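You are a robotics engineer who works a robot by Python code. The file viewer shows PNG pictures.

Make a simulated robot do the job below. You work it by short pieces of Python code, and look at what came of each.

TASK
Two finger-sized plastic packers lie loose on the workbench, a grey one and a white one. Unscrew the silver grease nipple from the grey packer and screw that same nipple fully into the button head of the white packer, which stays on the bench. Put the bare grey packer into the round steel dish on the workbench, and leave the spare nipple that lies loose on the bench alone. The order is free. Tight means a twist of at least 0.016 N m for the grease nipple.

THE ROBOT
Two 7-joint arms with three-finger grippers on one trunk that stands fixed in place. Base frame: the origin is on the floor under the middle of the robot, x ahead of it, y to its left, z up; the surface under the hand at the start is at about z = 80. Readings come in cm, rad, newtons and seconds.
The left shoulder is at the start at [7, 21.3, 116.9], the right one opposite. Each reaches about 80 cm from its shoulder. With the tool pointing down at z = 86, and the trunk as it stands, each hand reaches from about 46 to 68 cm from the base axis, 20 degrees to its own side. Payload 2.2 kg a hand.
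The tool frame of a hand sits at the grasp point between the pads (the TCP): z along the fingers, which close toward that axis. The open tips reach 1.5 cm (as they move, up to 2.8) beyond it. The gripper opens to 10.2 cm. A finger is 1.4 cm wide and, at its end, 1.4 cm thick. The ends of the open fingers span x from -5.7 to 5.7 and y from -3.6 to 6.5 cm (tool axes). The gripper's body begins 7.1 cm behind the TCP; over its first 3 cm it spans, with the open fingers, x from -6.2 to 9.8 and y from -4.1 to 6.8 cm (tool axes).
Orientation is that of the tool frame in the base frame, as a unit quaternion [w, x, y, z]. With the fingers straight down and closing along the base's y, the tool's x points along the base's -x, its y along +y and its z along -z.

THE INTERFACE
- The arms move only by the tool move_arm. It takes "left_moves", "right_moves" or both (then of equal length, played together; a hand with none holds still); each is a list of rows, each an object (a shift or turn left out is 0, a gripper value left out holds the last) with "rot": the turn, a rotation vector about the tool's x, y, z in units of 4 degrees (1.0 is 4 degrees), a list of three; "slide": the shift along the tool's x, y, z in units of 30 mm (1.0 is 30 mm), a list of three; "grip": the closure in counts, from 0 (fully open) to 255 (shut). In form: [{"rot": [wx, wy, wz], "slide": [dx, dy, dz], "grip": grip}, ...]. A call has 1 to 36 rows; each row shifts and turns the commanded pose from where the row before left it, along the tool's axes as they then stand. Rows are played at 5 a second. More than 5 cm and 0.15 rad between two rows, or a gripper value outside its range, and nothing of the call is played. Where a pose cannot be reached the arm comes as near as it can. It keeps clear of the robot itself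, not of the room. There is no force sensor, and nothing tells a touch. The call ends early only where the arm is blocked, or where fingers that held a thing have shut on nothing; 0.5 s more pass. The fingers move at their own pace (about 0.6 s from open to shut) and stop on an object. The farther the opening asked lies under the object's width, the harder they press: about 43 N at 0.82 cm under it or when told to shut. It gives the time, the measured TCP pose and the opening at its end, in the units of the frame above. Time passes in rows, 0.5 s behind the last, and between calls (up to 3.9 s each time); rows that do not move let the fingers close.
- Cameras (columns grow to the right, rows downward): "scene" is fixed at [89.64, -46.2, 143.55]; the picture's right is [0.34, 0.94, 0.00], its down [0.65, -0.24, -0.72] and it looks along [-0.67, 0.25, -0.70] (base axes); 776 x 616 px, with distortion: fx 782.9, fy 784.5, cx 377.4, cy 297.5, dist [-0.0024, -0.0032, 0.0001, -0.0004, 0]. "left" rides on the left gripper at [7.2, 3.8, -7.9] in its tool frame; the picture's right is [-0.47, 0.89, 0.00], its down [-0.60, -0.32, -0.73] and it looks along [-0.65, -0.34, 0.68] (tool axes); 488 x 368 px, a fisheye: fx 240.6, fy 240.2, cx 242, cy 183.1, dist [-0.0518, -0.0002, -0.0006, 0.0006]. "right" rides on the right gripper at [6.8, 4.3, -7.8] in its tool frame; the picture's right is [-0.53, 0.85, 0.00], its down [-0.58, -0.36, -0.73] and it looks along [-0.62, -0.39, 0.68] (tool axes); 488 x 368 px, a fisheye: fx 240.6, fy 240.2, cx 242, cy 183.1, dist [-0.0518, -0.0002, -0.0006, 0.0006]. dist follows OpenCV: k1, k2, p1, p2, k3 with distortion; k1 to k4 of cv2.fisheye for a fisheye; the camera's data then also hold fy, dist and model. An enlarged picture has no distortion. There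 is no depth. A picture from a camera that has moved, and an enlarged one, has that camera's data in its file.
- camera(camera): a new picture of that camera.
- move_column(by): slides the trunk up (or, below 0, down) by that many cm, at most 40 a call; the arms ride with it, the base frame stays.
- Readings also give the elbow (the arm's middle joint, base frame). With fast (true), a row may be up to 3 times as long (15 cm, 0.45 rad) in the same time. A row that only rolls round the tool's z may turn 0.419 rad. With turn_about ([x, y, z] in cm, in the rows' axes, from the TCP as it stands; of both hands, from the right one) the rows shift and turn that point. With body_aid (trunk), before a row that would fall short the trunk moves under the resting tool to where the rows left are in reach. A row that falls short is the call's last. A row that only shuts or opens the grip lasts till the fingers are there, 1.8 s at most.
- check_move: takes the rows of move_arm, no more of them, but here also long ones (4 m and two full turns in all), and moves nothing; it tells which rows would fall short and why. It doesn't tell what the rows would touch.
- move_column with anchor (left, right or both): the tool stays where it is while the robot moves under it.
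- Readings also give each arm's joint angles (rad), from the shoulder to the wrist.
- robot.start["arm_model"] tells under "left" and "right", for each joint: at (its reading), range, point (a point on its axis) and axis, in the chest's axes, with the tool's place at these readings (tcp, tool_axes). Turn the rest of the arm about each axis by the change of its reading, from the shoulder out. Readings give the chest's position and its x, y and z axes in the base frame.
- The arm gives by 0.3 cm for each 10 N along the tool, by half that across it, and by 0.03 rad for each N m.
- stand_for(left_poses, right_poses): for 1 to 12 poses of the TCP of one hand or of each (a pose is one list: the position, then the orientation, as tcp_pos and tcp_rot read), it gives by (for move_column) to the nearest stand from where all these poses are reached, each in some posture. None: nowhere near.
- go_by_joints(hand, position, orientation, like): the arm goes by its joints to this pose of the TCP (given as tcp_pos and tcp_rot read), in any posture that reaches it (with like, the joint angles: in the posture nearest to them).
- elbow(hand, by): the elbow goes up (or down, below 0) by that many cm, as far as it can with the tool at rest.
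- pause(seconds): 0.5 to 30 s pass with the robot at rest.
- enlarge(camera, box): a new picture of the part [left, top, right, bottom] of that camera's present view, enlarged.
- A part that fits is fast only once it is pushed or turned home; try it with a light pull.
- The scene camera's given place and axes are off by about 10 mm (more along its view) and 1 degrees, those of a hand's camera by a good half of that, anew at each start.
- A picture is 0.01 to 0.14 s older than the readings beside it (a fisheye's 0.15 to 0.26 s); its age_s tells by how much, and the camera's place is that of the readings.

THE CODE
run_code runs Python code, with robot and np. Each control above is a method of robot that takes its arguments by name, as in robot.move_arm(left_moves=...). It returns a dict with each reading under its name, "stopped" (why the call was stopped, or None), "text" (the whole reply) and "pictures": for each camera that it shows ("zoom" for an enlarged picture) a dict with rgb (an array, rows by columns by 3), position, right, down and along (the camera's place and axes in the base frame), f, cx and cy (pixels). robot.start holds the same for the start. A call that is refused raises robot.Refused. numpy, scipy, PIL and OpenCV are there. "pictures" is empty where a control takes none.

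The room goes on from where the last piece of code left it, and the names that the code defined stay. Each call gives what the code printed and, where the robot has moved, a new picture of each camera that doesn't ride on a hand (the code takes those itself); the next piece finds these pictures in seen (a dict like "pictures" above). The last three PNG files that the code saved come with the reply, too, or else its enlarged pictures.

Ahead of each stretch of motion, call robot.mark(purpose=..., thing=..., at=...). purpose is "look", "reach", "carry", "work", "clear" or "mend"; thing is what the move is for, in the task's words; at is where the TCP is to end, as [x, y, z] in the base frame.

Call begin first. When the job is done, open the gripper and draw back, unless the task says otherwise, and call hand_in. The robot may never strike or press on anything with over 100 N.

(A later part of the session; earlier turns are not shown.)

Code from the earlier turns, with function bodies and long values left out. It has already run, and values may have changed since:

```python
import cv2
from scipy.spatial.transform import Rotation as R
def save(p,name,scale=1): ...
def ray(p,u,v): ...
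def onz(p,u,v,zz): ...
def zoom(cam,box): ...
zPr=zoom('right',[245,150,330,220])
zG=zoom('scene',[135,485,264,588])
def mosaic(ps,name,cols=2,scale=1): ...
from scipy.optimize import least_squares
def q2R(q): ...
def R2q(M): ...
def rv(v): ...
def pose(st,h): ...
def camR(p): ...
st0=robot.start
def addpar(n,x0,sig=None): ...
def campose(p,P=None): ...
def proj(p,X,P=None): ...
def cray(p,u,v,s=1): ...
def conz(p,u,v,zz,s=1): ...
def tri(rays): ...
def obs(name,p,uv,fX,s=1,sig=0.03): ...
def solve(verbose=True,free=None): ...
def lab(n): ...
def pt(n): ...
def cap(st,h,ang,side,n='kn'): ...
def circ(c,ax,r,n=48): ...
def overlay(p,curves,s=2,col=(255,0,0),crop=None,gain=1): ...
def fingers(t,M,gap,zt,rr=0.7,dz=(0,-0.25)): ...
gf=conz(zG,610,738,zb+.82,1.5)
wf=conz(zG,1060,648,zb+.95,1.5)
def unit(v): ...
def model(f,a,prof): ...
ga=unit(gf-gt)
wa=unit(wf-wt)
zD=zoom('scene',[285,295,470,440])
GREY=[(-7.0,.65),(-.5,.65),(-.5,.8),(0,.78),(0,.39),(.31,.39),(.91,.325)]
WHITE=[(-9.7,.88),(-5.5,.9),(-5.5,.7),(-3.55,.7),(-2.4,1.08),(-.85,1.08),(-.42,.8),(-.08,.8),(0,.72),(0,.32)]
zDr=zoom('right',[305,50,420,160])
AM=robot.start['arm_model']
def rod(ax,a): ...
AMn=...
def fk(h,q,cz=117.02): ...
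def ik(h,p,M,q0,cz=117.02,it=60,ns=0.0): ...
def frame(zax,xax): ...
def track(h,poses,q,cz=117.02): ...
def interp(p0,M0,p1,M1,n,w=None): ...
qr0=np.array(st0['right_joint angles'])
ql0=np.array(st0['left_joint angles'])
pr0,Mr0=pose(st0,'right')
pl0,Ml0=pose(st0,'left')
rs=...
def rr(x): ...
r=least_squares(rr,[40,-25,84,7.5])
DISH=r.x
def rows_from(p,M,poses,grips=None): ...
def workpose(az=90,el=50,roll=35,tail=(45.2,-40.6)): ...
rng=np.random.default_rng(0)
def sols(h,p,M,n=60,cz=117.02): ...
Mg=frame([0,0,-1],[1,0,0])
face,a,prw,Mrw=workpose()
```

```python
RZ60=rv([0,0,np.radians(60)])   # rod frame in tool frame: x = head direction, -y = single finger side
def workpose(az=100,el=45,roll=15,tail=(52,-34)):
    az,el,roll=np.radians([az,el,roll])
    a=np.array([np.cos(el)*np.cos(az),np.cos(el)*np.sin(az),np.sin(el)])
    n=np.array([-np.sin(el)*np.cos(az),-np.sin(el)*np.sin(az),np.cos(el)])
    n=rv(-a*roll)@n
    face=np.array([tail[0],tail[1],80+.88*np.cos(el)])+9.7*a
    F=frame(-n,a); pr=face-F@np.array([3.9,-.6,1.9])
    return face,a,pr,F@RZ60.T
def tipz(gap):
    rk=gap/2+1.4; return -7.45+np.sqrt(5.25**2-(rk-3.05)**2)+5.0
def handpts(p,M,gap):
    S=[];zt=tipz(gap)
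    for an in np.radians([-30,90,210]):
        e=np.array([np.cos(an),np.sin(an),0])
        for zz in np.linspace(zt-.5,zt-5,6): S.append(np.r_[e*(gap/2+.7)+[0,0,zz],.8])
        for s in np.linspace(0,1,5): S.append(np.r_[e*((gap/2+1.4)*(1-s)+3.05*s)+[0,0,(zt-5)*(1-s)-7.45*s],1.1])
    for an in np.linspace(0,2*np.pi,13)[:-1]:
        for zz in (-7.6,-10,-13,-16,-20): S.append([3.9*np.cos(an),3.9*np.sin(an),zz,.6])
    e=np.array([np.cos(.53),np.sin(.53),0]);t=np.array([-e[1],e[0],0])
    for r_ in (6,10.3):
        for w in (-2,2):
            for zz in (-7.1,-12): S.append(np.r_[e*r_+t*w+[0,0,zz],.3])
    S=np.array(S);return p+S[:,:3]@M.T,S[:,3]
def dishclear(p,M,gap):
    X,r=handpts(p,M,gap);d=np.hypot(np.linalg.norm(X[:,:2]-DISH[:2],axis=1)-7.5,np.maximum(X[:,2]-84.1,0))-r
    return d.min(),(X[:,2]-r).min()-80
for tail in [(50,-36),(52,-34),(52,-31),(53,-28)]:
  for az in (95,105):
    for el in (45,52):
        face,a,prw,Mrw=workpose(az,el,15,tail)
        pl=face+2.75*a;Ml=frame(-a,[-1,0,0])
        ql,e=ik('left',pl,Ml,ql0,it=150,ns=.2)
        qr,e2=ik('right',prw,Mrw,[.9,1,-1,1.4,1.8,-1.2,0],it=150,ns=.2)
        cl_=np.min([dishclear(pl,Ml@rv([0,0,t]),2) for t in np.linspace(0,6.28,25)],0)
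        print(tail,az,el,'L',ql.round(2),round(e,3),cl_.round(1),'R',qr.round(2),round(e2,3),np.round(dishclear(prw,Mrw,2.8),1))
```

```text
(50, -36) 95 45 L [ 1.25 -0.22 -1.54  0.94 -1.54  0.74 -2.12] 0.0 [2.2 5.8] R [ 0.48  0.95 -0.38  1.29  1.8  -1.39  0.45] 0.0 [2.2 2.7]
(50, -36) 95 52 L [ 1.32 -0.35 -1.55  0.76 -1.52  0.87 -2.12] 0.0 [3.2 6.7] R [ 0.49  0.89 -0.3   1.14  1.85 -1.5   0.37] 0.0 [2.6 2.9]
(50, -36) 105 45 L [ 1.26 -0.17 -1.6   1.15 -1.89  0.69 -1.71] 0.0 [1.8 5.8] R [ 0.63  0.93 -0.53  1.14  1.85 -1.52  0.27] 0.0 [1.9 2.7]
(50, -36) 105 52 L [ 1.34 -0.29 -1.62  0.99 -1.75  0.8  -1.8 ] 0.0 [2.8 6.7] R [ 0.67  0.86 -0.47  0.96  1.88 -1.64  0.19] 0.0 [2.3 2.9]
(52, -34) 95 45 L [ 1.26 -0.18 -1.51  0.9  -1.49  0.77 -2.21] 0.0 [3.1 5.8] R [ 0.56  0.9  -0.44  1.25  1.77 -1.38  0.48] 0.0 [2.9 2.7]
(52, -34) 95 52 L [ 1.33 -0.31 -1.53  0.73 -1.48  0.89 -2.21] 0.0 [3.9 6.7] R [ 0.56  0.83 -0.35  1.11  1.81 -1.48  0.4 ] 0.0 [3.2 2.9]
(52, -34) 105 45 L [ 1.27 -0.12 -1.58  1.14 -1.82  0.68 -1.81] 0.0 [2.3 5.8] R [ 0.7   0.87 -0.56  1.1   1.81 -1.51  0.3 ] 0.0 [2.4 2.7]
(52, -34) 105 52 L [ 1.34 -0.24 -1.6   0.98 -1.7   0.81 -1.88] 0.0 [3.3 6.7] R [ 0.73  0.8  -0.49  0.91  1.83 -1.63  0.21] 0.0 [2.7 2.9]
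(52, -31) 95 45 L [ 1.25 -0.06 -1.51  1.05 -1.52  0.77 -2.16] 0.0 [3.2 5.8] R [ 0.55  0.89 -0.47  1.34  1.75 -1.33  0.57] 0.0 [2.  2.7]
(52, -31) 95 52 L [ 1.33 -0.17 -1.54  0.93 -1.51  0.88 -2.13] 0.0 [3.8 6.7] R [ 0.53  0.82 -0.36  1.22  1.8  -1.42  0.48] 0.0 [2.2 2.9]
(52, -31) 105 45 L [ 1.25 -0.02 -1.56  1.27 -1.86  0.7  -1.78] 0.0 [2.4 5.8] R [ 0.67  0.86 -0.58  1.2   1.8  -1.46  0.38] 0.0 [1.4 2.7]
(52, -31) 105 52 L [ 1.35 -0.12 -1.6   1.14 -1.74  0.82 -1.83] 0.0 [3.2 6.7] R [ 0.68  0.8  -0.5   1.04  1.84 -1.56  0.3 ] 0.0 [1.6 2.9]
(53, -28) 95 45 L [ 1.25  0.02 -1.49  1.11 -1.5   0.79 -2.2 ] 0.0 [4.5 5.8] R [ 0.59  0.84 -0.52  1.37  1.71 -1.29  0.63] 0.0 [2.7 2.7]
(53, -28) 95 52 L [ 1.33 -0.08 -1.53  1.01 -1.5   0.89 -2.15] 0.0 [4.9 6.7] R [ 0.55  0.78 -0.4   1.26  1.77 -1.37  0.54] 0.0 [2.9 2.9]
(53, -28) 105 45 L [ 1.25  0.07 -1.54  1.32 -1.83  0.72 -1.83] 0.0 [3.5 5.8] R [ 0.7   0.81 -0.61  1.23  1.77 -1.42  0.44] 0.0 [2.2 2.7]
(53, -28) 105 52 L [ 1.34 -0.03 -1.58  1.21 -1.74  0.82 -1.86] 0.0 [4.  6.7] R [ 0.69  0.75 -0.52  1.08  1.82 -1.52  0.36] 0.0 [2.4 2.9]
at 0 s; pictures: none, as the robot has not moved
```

```python
M0=np.diag([-1.,1,-1])
CMD={'left':(pl0.copy(),M0.copy()),'right':(pr0.copy(),M0.copy())}
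ST=st0;LOG=[]
def ease(n,k=3):
    v=np.array([min(1,(i+1)/(k+1),(n-i)/(k+1)) for i in range(n)]);return np.cumsum(v)/v.sum()
def path(p0,M0,p1,M1=None,n=None,w=None,via=(),vmax=3.5,wmax=.135,rspan=(0,1),k=3):
    w=R.from_matrix(M1@M0.T).as_rotvec() if w is None else np.array(w,float)
    C=np.array([p0,*via,p1],float)
    def bez(s):
        c=C
        while len(c)>1: c=c[:-1]*(1-s)+c[1:]*s
        return c[0]
    def mk(n): return [(bez(s),rv(w*np.clip((s-rspan[0])/(rspan[1]-rspan[0]),0,1))@M0) for s in ease(n,k)]
    if n: return mk(n)
    for n in range(2,80):
        P=mk(n);rw=rows_from(p0,M0,P)
        if max(np.linalg.norm(r['slide'])*3 for r in rw)<=vmax and max(np.radians(np.linalg.norm(r['rot'])*4) for r in rw)<=wmax: return P
def report(st):
    for h in ('left','right'):
        p,M=pose(st,h);print(h,p,'err',p-CMD[h][0],'rot err',R.from_matrix(M@CMD[h][1].T).as_rotvec(),'gap',st[h+'_finger_gap'],'q',st[h+'_joint angles'])
    print('t',st['t'],'stopped',st['stopped'],'chest',st['chest position'])
def go(left=None,right=None,lg=None,rg=None,check=False,quiet=False,**kw):
    global ST
    a={}
    for h,P,g in (('left',left,lg),('right',right,rg)):
        if P is not None:
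            if g is not None and np.isscalar(g): g=[g]*len(P)
            a[h+'_moves']=rows_from(*CMD[h],P,g)
    if check: return robot.check_move(**a)['text']
    st=robot.move_arm(**a,**kw)
    for h,P in (('left',left),('right',right)):
        if P is not None: CMD[h]=(P[-1][0].copy(),P[-1][1].copy())
    ST=st;LOG.append(({k:v for k,v in st.items() if k!='pictures'},dict(CMD)))
    if not quiet: report(st)
    if st['stopped']: print(st['text'])
    return st
def zoom(cam,box):
    p=robot.enlarge(camera=cam,box=[int(round(b)) for b in box])['pictures']['zoom'];p['cam']=cam;return p
gah=unit([ga[0],ga[1],0]);Fg=frame([0,0,-1],gah);Mg=Fg@RZ60.T
pg=gf-Fg@np.array([3.9,-.45,0]);pg[2]=80+2.8+.12
print(pg,np.degrees(R.from_matrix(Mg@M0.T).as_rotvec()))
pre=pg+[0,0,3.0]
P=path(*CMD['right'],pre,Mg,via=[pre+[0,0,7]])
print(len(P),min(dishclear(p,M,8)[0] for p,M in P),go(right=P,check=True))
robot.mark(purpose='reach',thing='grey packer',at=[float(x) for x in pg])
st1=go(right=P,rg=np.linspace(0,150,len(P)+1)[1:])
print(st1['text'],st1['pictures'].keys())
c1=robot.camera(camera='right')['pictures']['right'];save(c1,'a.png',2)
```

```text
[ 50.418 -46.229  82.92 ] [  -0.     -0.   -119.86]
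19 10.070181601236518 every row is in reach
left [ 40.67  -7.64 100.18] err [0. 0. 0.] rot err [0. 0. 0.] gap 9.99 q [1.55, 0.04, -1.398, 1.597, -1.588, 1.744, -1.59]
right [ 50.29 -46.35  85.95] err [-0.128 -0.121  0.03 ] rot err [ 0.     0.    -0.002] gap 4.02 q [-1.138, 2.349, 0.276, 1.216, 2.372, -0.876, 2.004]
t 4.3 stopped None chest [0.02, 0.01, 117.03]
t: 4.3
left_tcp_pos: [40.67, -7.64, 100.18]
left_tcp_rot: [0.0, 0.0, 1.0, 0.0]
left_finger_gap: 9.99
left_joint angles: [1.55, 0.04, -1.398, 1.597, -1.588, 1.744, -1.59]
left_elbow: [37.32, 19.56, 116.55]
right_tcp_pos: [50.29, -46.35, 85.95]
right_tcp_rot: [0.0, 0.866, 0.5, 0.0]
right_finger_gap: 4.02
right_joint angles: [-1.138, 2.349, 0.276, 1.216, 2.372, -0.876, 2.004]
right_elbow: [28.08, -42.26, 123.58]
right joints allow a turn about the tool's z of: [1.222, -5.061]
trunk travel left (down, up): [-70.7, 23.3]
chest position: [0.02, 0.01, 117.03]
chest axes: [[1.0, 0.0, -0.0001], [0.0, 1.0, 0.0], [0.0001, 0.0, 1.0]] dict_keys([])
at 4 s; pictures: scene, a.png
```

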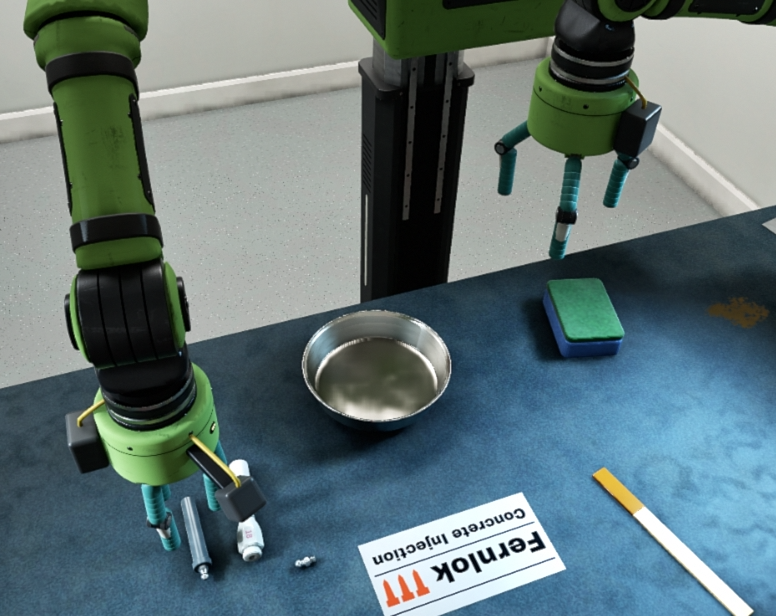

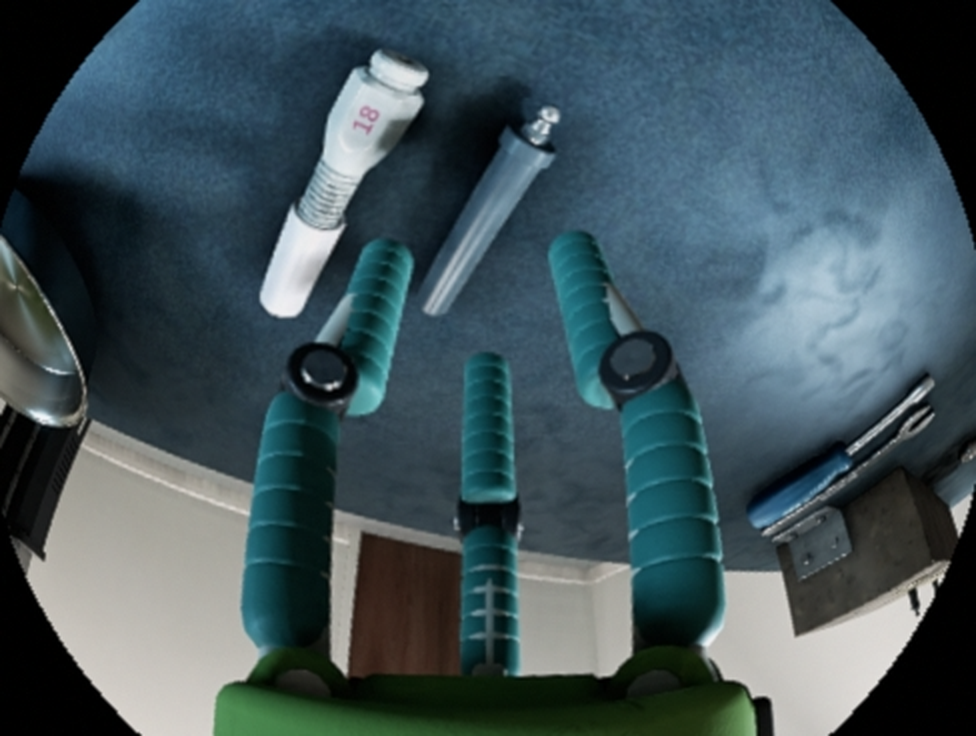

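```python
z1a=zoom('right',[195,35,315,165]);z1b=zoom('right',[125,100,355,290]);z1s=zoom('scene',[125,470,275,590]);z1w=zoom('right',[110,15,250,170])
cv=model(gf,ga,GREY)+model(wf,wa,WHITE)+fingers(*pose(st1,'right'),4.2,2.78)
mosaic([overlay(z1a,cv),overlay(z1w,cv)],'a.png');save(overlay(z1b,cv,3),'b.png');save(overlay(z1s,cv),'c.png')
face,aw,prw,Mrw=workpose(97,47,15,(52,-33))
Pd=path(*CMD['right'],pg,Mg,n=5)
Pc=path(pg,Mg,prw,Mrw,via=[pg+[0,0,9],prw+[0,-2,6]],rspan=(.12,1))
print(len(Pc),go(right=Pd+Pc,check=True))
print(robot.check_move(right_moves=rows_from(*CMD['right'],Pd))['text'])
```

```text
18 right hand would fall short: row 4, 20, 21, 22, 23 (row 4: joint 1, 2, 5 at its end (1 is at the shoulder); short by 0.8 cm and 0.0 rad; another posture of the arm reaches the last pose; with body_aid the robot looks for a place from which the rows are in reach)
right hand would fall short: row 4 (row 4: joint 1, 2, 5 at its end (1 is at the shoulder); short by 0.8 cm and 0.0 rad; another posture of the arm reaches the last pose; with body_aid the robot looks for a place from which the rows are in reach)
at 4 s; pictures: scene, a.png, b.png, c.png
```

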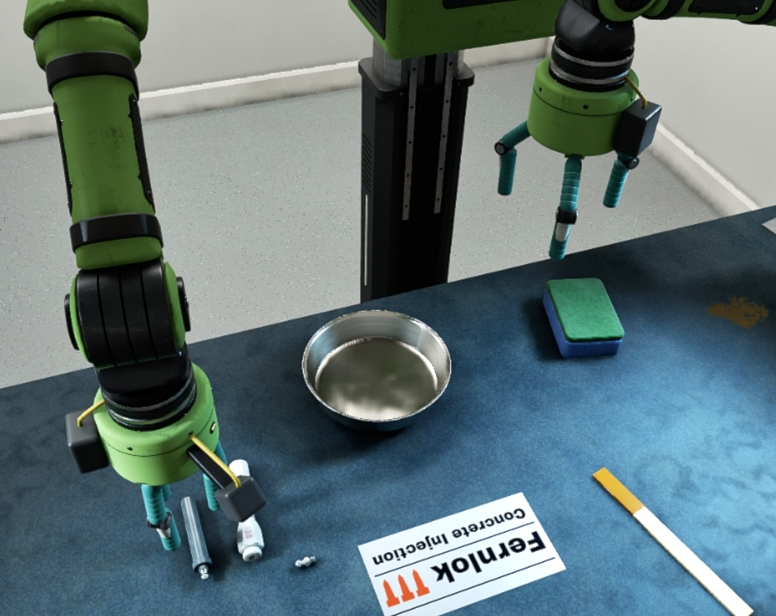

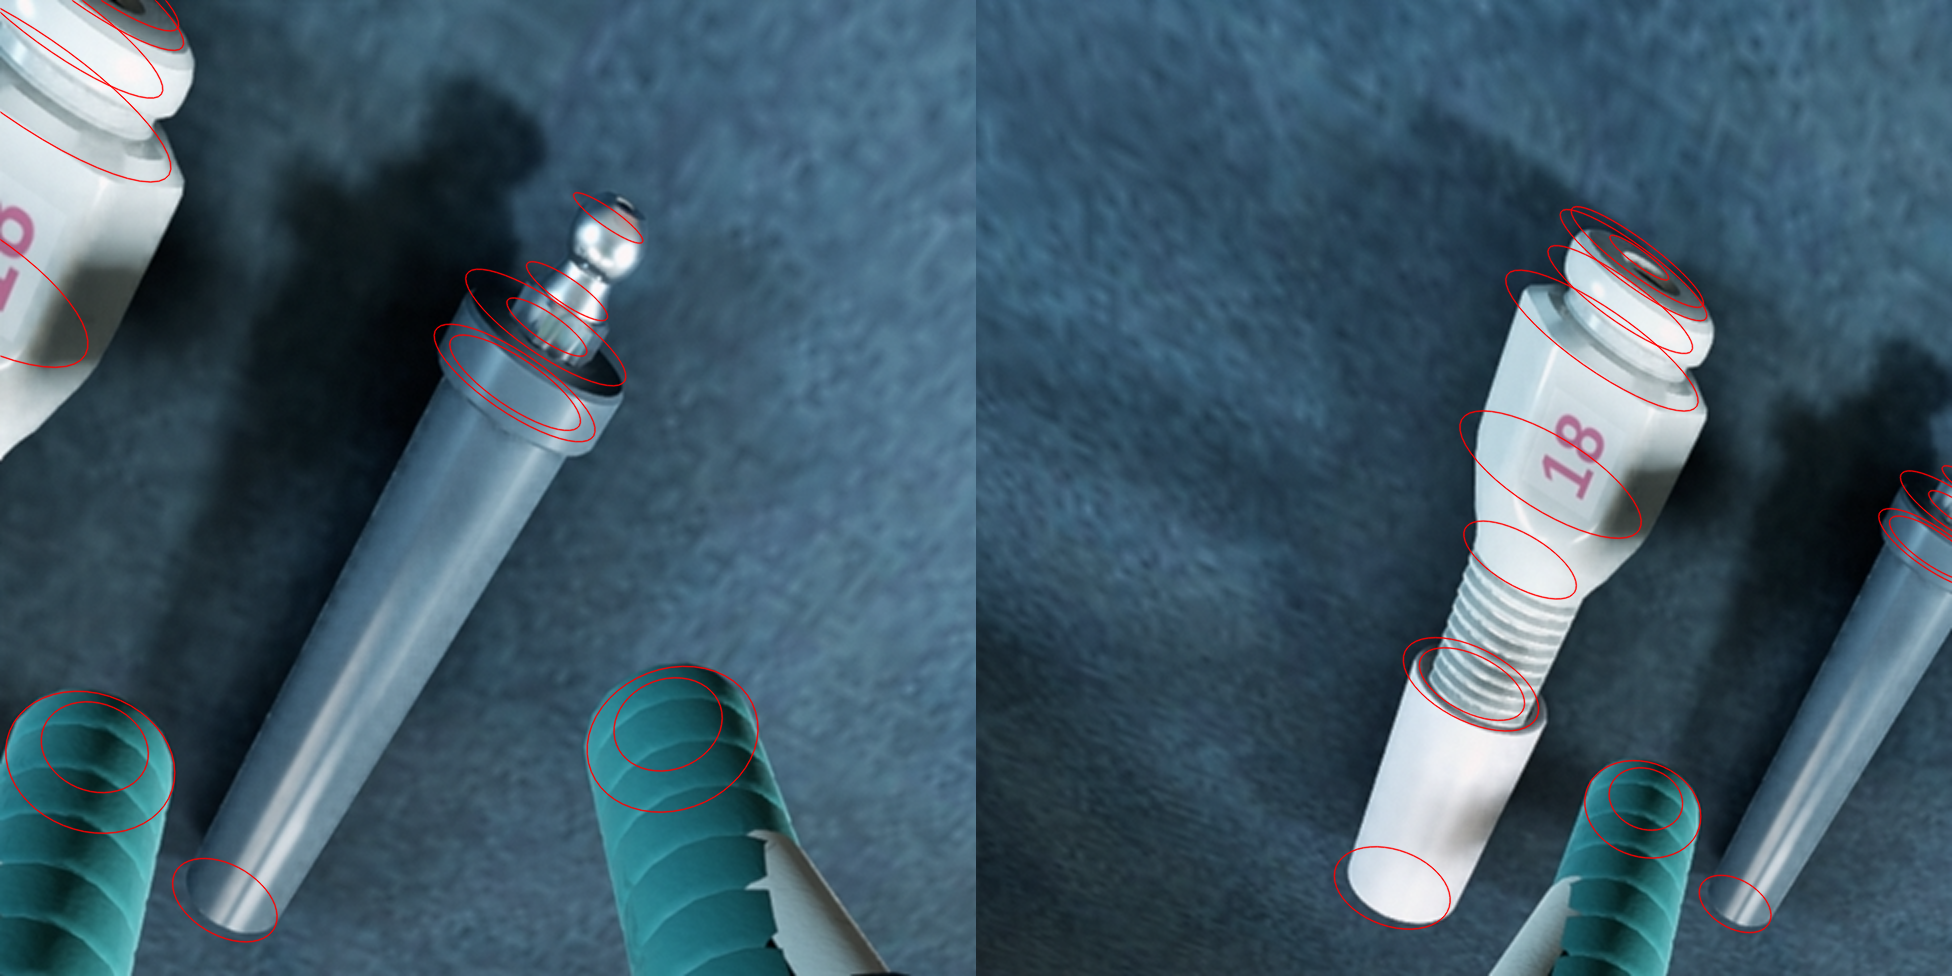

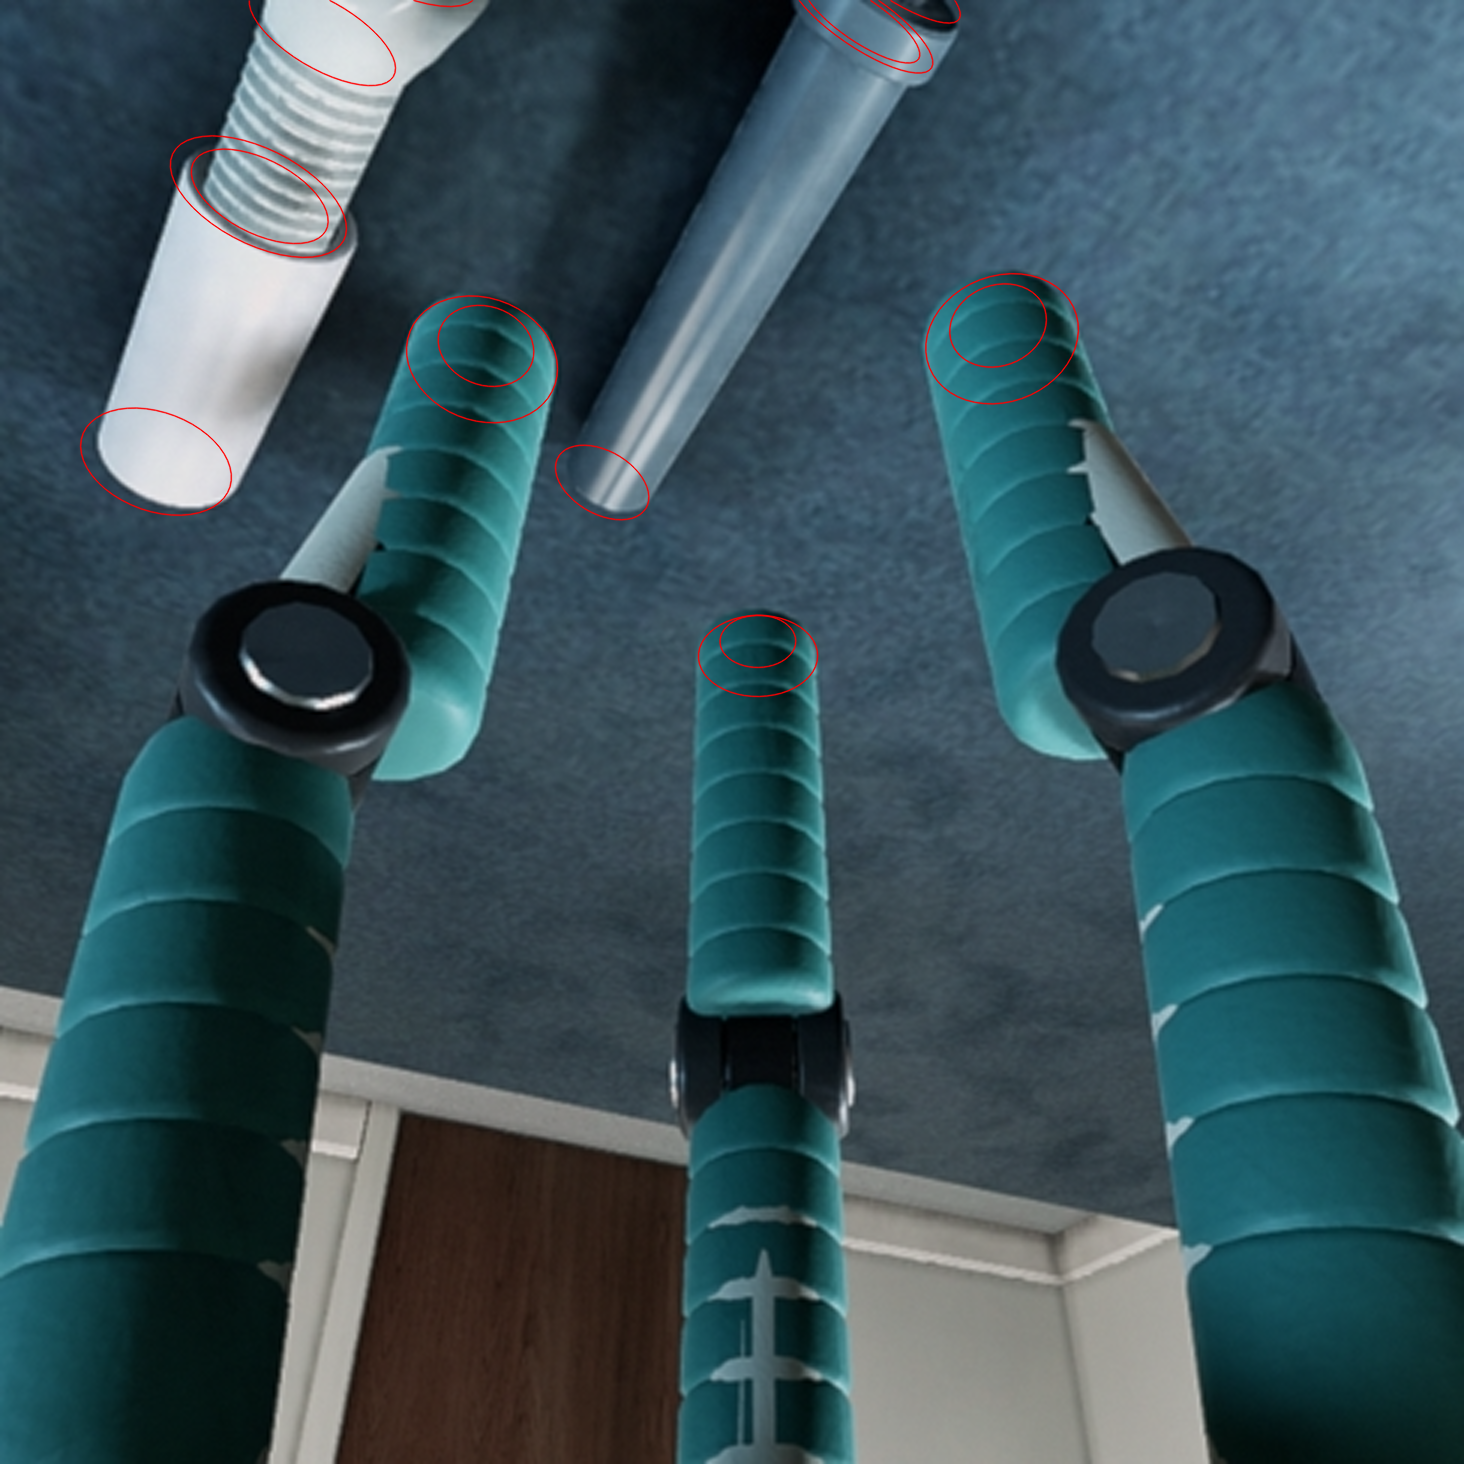

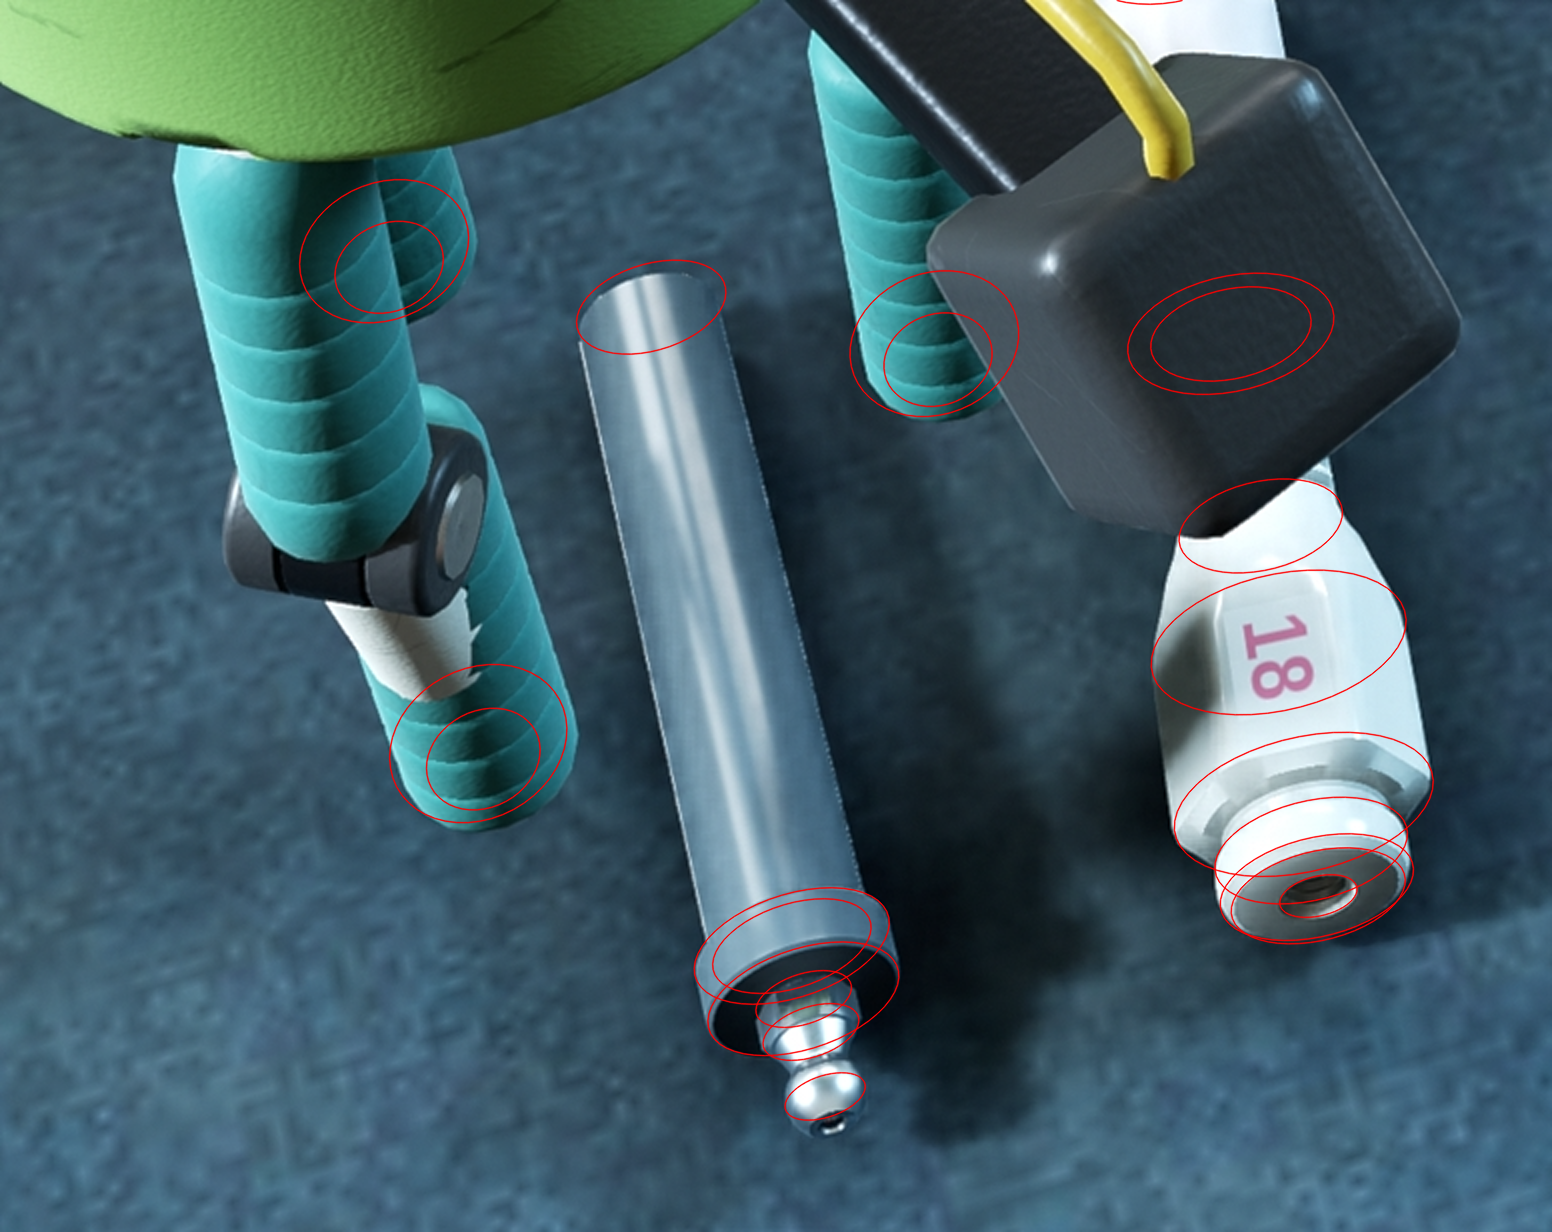

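```python
obs('gb1',z1a,(609,238),pt('gball'),2)
addpar('whole',wf);obs('wh',z1w,(1643-976,268),pt('whole'),2);obs('wh',zG,(1060,648),pt('whole'),1.5)
addpar('e8',wf+[-1.3,0,1]);obs('e8',z1w,(604,437),pt('e8'),2);obs('e8',zG,(1029,457.5),pt('e8'),1.5);obs('e8',zPr,(551,652),pt('e8'),2)
addpar('kn1',[3.5,-2.2],[.3,.3])
obs('k',z1b,(307,648),cap(st1,'right',-30,1,'kn1'),3);obs('k',z1b,(1156,626),cap(st1,'right',90,-1,'kn1'),3)
obs('k2',z1b,(671,1079),cap(st1,'right',210,1,'kn1'),3,.05);obs('k2',z1b,(855,1076),cap(st1,'right',210,-1,'kn1'),3,.05)
obs('ks7',z1s,(461,525),cap(st1,'right',90,-1,'kn1'),2,.04)
solve()
```

```text
scene [ 1.529 -0.068  0.931  0.015  0.016 -0.015] +- [0.2   0.219 0.07  0.003 0.003 0.001]
left [ 0.132 -0.222  0.161 -0.001 -0.009 -0.004] +- [0.027 0.046 0.05  0.002 0.001 0.002]
right [ 0.13  -0.273  0.167  0.005 -0.005  0.004] +- [0.019 0.045 0.047 0.001 0.001 0.002]
zb [79.925] +- [0.077]
LA [ 56.325 -32.69 ] +- [0.042 0.033]
LB [ 56.276 -16.49 ] +- [0.046 0.041]
LC [ 64.418 -16.43 ] +- [0.049 0.048]
LD [ 64.487 -32.646] +- [0.061 0.045]
Lt1 [ 59.999 -31.596] +- [0.044 0.036]
Lt3 [ 59.996 -28.859] +- [0.044 0.037]
s1 [56.594 -7.7   80.073] +- [0.06  0.056 0.091]
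s2 [73.093 -3.666 80.076] +- [0.069 0.073 0.102]
s3 [61.917 -8.033 80.158] +- [0.062 0.06  0.093]
spball [ 56.412 -38.076  80.27 ] +- [0.043 0.032 0.081]
gball [ 55.147 -45.841  80.776] +- [0.032 0.027 0.082]
kn [ 6.522  0.86  -3.507] +- [0.023 0.016 0.049]
whole [ 54.891 -41.639  80.986] +- [0.058 0.032 0.154]
e8 [ 53.367 -41.523  81.843] +- [0.034 0.027 0.077]
kn1 [ 3.529 -2.224] +- [0.023 0.058]
big res: []
at 4 s; pictures: none, as the robot has not moved
```

```python
robot.mark(purpose='reach',thing='grey packer',at=[50.3,-46.35,82.9])
st=robot.move_column(by=-3.05);print(st['text'])
for h in ('left','right'): CMD[h]=(CMD[h][0]+[0,0,-3.05],CMD[h][1])
ST=st;report(st)
if abs(st['right_tcp_pos'][2]-82.9)<0.12:
    st2=go(right=[CMD['right']]*3,rg=[180,198,224])
    print(st2['text'])
    z2a=zoom('right',[170,20,330,220]);z2s=zoom('scene',[125,470,275,590])
    save(z2a,'a.png',2);save(z2s,'b.png',1.5)
```

```text
t: 5.6
left_tcp_pos: [40.64, -7.68, 97.18]
left_tcp_rot: [0.0, 0.0, 1.0, 0.0]
left_finger_gap: 9.99
left_joint angles: [1.55, 0.04, -1.398, 1.597, -1.587, 1.744, -1.588]
left_elbow: [37.07, 19.6, 113.61]
right_tcp_pos: [50.2, -46.31, 82.89]
right_tcp_rot: [0.001, 0.866, 0.5, 0.0]
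right_finger_gap: 4.02
right_joint angles: [-1.131, 2.36, 0.251, 1.218, 2.395, -0.866, 1.993]
right_elbow: [28.15, -42.05, 120.65]
trunk travel left (down, up): [-67.6, 26.4]
chest position: [-0.02, 0.04, 113.85]
chest axes: [[1.0, 0.0, 0.0001], [0.0, 1.0, 0.0], [-0.0001, 0.0, 1.0]]
left [40.64 -7.68 97.18] err [-0.03 -0.04  0.05] rot err [0. 0. 0.] gap 9.99 q [1.55, 0.04, -1.398, 1.597, -1.587, 1.744, -1.588]
right [ 50.2  -46.31  82.89] err [-0.218 -0.081  0.02 ] rot err [-0.002 -0.001 -0.002] gap 4.02 q [-1.131, 2.36, 0.251, 1.218, 2.395, -0.866, 1.993]
t 5.6 stopped None chest [-0.02, 0.04, 113.85]
left [40.64 -7.69 97.14] err [-0.03 -0.05  0.01] rot err [0. 0. 0.] gap 9.99 q [1.55, 0.04, -1.398, 1.597, -1.588, 1.744, -1.588]
right [ 50.22 -46.31  82.89] err [-0.198 -0.081  0.02 ] rot err [-0.002 -0.001 -0.002] gap 1.69 q [-1.129, 2.36, 0.251, 1.22, 2.395, -0.866, 1.993]
t 6.8 stopped None chest [-0.01, 0.04, 113.85]
t: 6.8
left_tcp_pos: [40.64, -7.69, 97.14]
left_tcp_rot: [0.0, 0.0, 1.0, 0.0]
left_finger_gap: 9.99
left_joint angles: [1.55, 0.04, -1.398, 1.597, -1.588, 1.744, -1.588]
left_elbow: [37.07, 19.6, 113.61]
right_tcp_pos: [50.22, -46.31, 82.89]
right_tcp_rot: [0.001, 0.866, 0.5, 0.0]
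right_finger_gap: 1.69
right_joint angles: [-1.129, 2.36, 0.251, 1.22, 2.395, -0.866, 1.993]
right_elbow: [28.15, -42.05, 120.65]
right joints allow a turn about the tool's z of: [1.222, -5.061]
trunk travel left (down, up): [-67.6, 26.4]
chest position: [-0.01, 0.04, 113.85]
chest axes: [[1.0, 0.0, 0.0], [0.0, 1.0, 0.0], [0.0, 0.0, 1.0]]
at 7 s; pictures: scene, a.png, b.png
```

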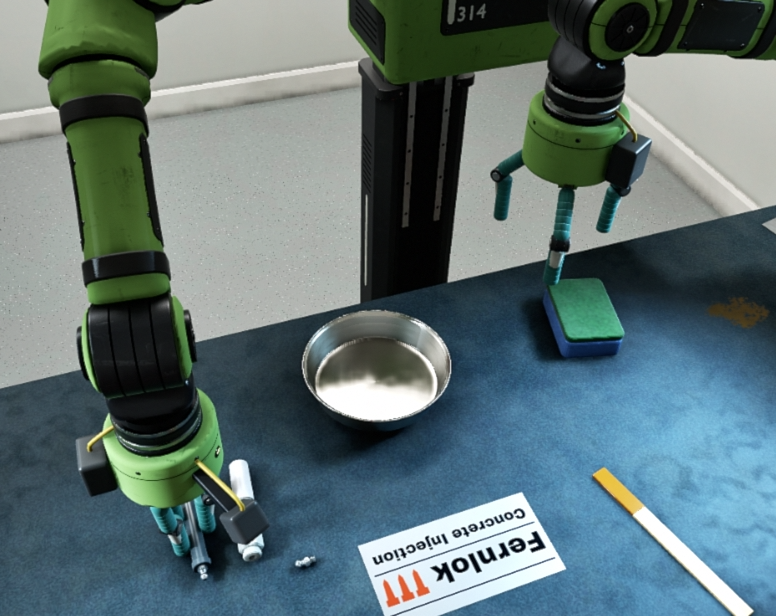

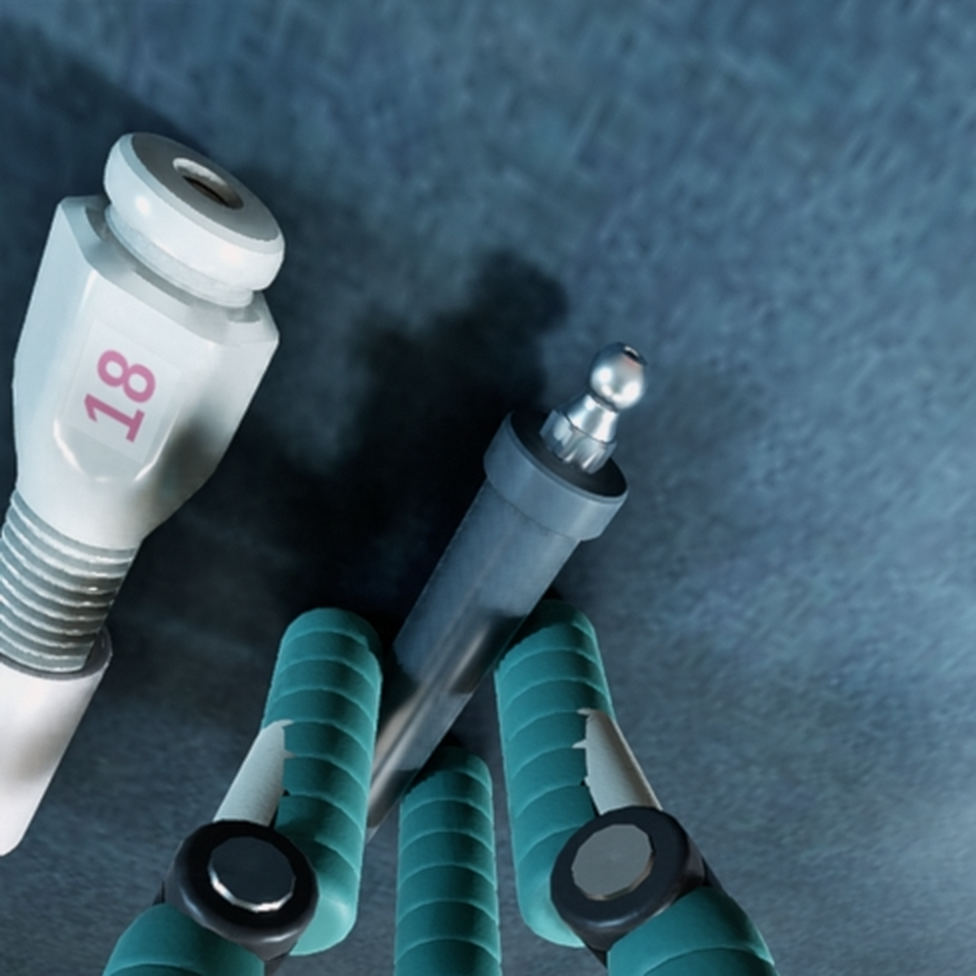

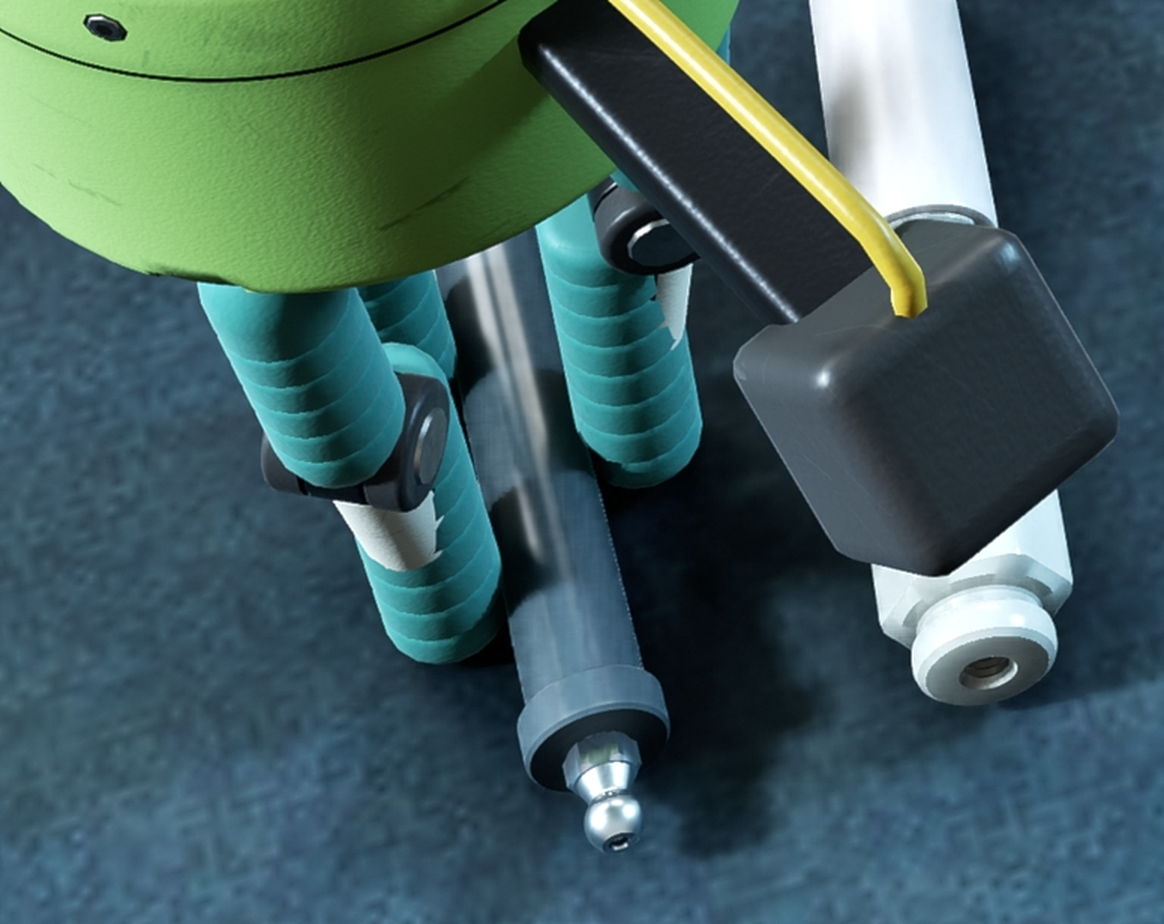

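```python
CZ=113.85
faceW,aw,prW,MrW=workpose(97,47,15,(52,-33))
sh=np.array([44,-25.5,96.])-faceW
faceG,prG,MrG=faceW+sh,prW+sh,MrW
print(faceG,prG)
S=sols('right',prG,MrG,150,CZ);S=S[(S[:,5]<0)&(S[:,4]>0)]
qn=np.array(ST['right_joint angles']);pl_=np.array([48.5,-45.,92.])
ql_=track('right',interp(*pose(ST,'right'),pl_,Mg,6),qn,CZ)[-1];print(ql_)
for s in S:
    T=np.array([fk('right',ql_[0]+(s[:7]-ql_[0])*u,CZ)[0] for u in np.linspace(0,1,21)])
    d=unit(prG-pl_);dev=np.linalg.norm(T-(pl_+np.outer(np.clip((T-pl_)@d,0,np.linalg.norm(prG-pl_)),d)),axis=1)
    print(s.round(2),'dev',dev.max().round(1),'minz',T[:,2].min().round(1),T[10].round(0))
```

```text
[ 44.  -25.5  96. ] [ 44.589 -29.574  94.505]
(array([-0.894,  2.141,  0.493,  1.418,  2.019, -1.18 ,  2.228]), np.float64(1.5679067224994014e-06))
[  0.4    0.59   0.32   1.74   1.48  -2.01   0.87  19.02 -38.95  92.33] dev 10.4 minz 91.1 [ 39. -48.  92.]
[  0.4    0.59   0.32   1.74   1.48  -2.01   0.87  19.02 -38.95  92.34] dev 10.4 minz 91.1 [ 39. -48.  92.]
[  0.39   0.6    0.31   1.74   1.49  -2.     0.87  18.88 -39.18  92.45] dev 10.3 minz 91.1 [ 39. -48.  92.]
[  0.39   0.61   0.31   1.74   1.5   -1.99   0.87  18.84 -39.24  92.48] dev 10.3 minz 91.1 [ 39. -48.  92.]
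[  0.39   0.62   0.3    1.74   1.51  -1.98   0.87  18.67 -39.51  92.61] dev 10.2 minz 91.1 [ 39. -48.  92.]
[  0.39   0.63   0.29   1.74   1.52  -1.97   0.87  18.52 -39.75  92.73] dev 10.2 minz 91.2 [ 39. -48.  92.]
[  0.36   0.69   0.25   1.74   1.57  -1.9    0.87  17.69 -41.11  93.55] dev 9.8 minz 91.3 [ 39. -48.  92.]
[  0.36   0.7    0.24   1.74   1.58  -1.89   0.87  17.62 -41.22  93.61] dev 9.7 minz 91.3 [ 39. -48.  92.]
[  0.32   0.84   0.14   1.74   1.7   -1.73   0.86  15.98 -44.08  95.97] dev 8.8 minz 91.5 [ 40. -47.  92.]
[  0.32   0.87   0.11   1.74   1.72  -1.7    0.86  15.68 -44.61  96.52] dev 8.6 minz 91.6 [ 40. -47.  92.]
[  0.38   1.23  -0.28   1.74   2.03  -1.33   0.74  13.54 -49.49 104.8 ] dev 7.0 minz 92.0 [ 42. -47.  93.]
[  0.64   1.37  -0.68   1.74   2.19  -1.19   0.65  13.46 -50.52 108.94] dev 7.6 minz 92.0 [ 42. -47.  93.]
[  0.78   1.4   -0.85   1.74   2.23  -1.16   0.62  13.52 -50.66 109.97] dev 8.2 minz 92.0 [ 41. -48.  93.]
[  0.86   1.41  -0.94   1.74   2.25  -1.14   0.61  13.56 -50.71 110.43] dev 8.5 minz 92.0 [ 41. -48.  93.]
[  1.23   1.43  -1.36   1.74   2.32  -1.09   0.57  13.74 -50.81 112.08] dev 10.2 minz 91.9 [ 40. -49.  93.]
[  1.31   1.43  -1.45   1.74   2.33  -1.08   0.56  13.79 -50.82 112.39] dev 10.6 minz 91.8 [ 40. -50.  93.]
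[ -1.15   1.74   0.92   1.74   2.47  -1.01   0.46  14.31 -50.7  115.2 ] dev 2.9 minz 90.3 [ 46. -35.  91.]
[ -1.15   1.74   0.92   1.74   2.47  -1.01   0.46  14.31 -50.7  115.2 ] dev 2.9 minz 90.3 [ 46. -35.  91.]
[  2.04   1.4   -2.28   1.74   2.48  -1.     0.45  14.37 -50.67 115.48] dev 13.4 minz 89.9 [ 38. -50.  91.]
[ -1.03   1.76   0.77   1.74   2.51  -0.99   0.43  14.49 -50.61 115.98] dev 2.5 minz 90.6 [ 46. -36.  91.]
[ -0.92   1.78   0.63   1.74   2.55  -0.97   0.4   14.72 -50.47 116.84] dev 2.2 minz 90.9 [ 46. -36.  91.]
[  2.24   1.36  -2.53   1.74   2.56  -0.97   0.39  14.78 -50.44 117.02] dev 13.7 minz 89.0 [ 38. -49.  90.]
[ -0.89   1.79   0.6    1.74   2.57  -0.96   0.39  14.79 -50.43 117.07] dev 2.2 minz 91.0 [ 46. -37.  91.]
[ -0.72   1.87   0.35   1.74   2.71  -0.92   0.28  15.58 -49.84 119.47] dev 1.7 minz 91.3 [ 46. -37.  92.]
[ -0.71   1.88   0.33   1.74   2.73  -0.91   0.26  15.67 -49.76 119.72] dev 1.7 minz 91.4 [ 46. -37.  92.]
[ -0.65   1.96   0.2    1.74   2.86  -0.88   0.16  16.51 -49.   121.7 ] dev 1.6 minz 91.5 [ 46. -37.  92.]
[ -0.65   1.96   0.2    1.74   2.86  -0.88   0.16  16.51 -49.   121.7 ] dev 1.6 minz 91.5 [ 46. -37.  92.]
[ -0.65   1.96   0.2    1.74   2.86  -0.88   0.16  16.51 -49.   121.7 ] dev 1.6 minz 91.5 [ 46. -37.  92.]
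at 7 s; pictures: none, as the robot has not moved
```

```python
robot.mark(purpose='carry',thing='grey packer',at=[float(x) for x in prG])
P=path(*CMD['right'],np.array([49.3,-45.8,93.]),Mg,via=[CMD['right'][0]+[0,0,5]],n=6)
print(go(right=P,check=True))
st=go(right=P)
if not st['stopped'] and st['right_finger_gap']>1.5:
    qlike,e=ik('right',prG,MrG,[0.33,1.05,-0.05,1.74,1.87,-1.5,0.8],CZ);print(qlike,e)
    st3=robot.go_by_joints(hand='right',position=[float(x) for x in prG],orientation=R2q(MrG),like=[float(x) for x in qlike])
    CMD['right']=(prG.copy(),MrG.copy());ST=st3;report(st3)
    z3a=zoom('right',[170,20,330,220]);save(z3a,'a.png',2)
```

```text
every row is in reach
left [40.62 -7.69 97.14] err [-0.05 -0.05  0.01] rot err [0. 0. 0.] gap 9.99 q [1.548, 0.042, -1.4, 1.597, -1.59, 1.742, -1.588]
right [ 49.12 -45.77  92.89] err [-0.18  0.03 -0.11] rot err [-0.002 -0.001 -0.002] gap 1.69 q [-0.808, 2.306, 0.218, 1.361, 2.29, -1.061, 2.08]
t 8.6 stopped None chest [0.14, 0.05, 114.04]
[ 0.307  1.058 -0.052  1.739  1.874 -1.507  0.811] 1.8334783762933663e-06
Traceback (most recent call last):
  File "code19", line 8, in <module>
    st3=robot.go_by_joints(hand='right',position=[float(x) for x in prG],orientation=R2q(MrG),like=[float(x) for x in qlike])
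Refused: it found no way there; nothing moved
at 9 s; pictures: scene
```

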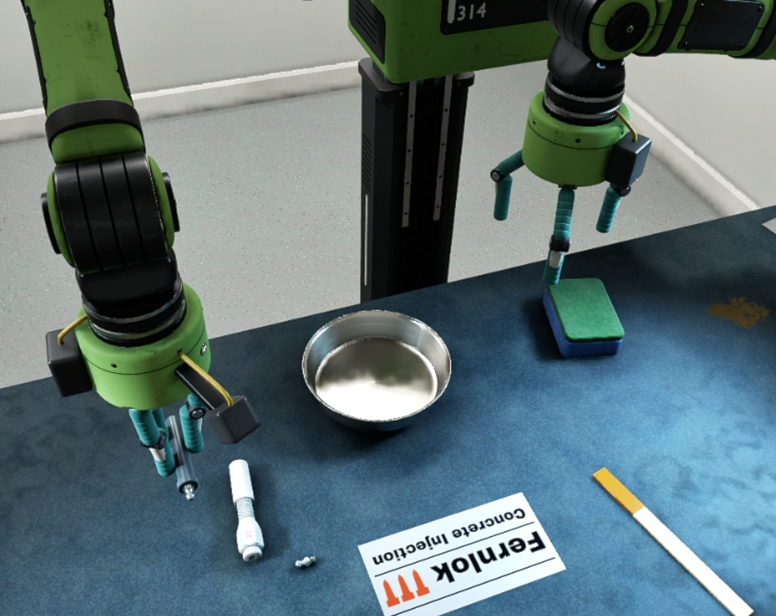

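```python
qn=np.array(ST['right_joint angles']);CZ=114.0
for u in np.linspace(0,1,11):
    t,T,Pj,A=fk('right',qn+(qlike-qn)*u,CZ);print(t.round(1),T[:,2].round(2),Pj[3].round(0))
print(robot.stand_for(right_poses=[[float(x) for x in prG]+R2q(MrG)])['text'])
P=path(*CMD['right'],prG,MrG);print(len(P),go(right=P,check=True))
print(track('right',P,qn,CZ)[-1])
```

```text
[ 49.2 -45.8  93.1] [ 0. -0. -1.] [ 24. -43. 126.]
[ 46.9 -47.8  94.1] [ 0.03  0.06 -1.  ] [ 21. -46. 126.]
[ 44.7 -48.8  94.4] [ 0.05  0.13 -0.99] [ 17. -48. 125.]
[ 43.  -48.9  94.1] [ 0.08  0.2  -0.98] [ 15. -49. 122.]
[ 41.7 -48.1  93.6] [ 0.11  0.29 -0.95] [ 12. -51. 120.]
[ 41.1 -46.5  92.9] [ 0.14  0.37 -0.92] [ 11. -51. 117.]
[ 41.  -44.2  92.3] [ 0.16  0.46 -0.88] [ 10. -51. 113.]
[ 41.5 -41.2  92.1] [ 0.18  0.54 -0.83] [ 10. -51. 110.]
[ 42.4 -37.7  92.3] [ 0.18  0.61 -0.77] [ 11. -50. 106.]
[ 43.4 -33.8  93.2] [ 0.18  0.68 -0.71] [ 12. -49. 103.]
[ 44.6 -29.6  94.7] [ 0.17  0.73 -0.66] [ 14. -48. 101.]
by: 0.0
16 every row is in reach
(array([-0.826,  1.816,  0.503,  1.739,  2.616, -0.943,  0.346]), np.float64(3.3340631276246315e-06))
at 9 s; pictures: scene
```

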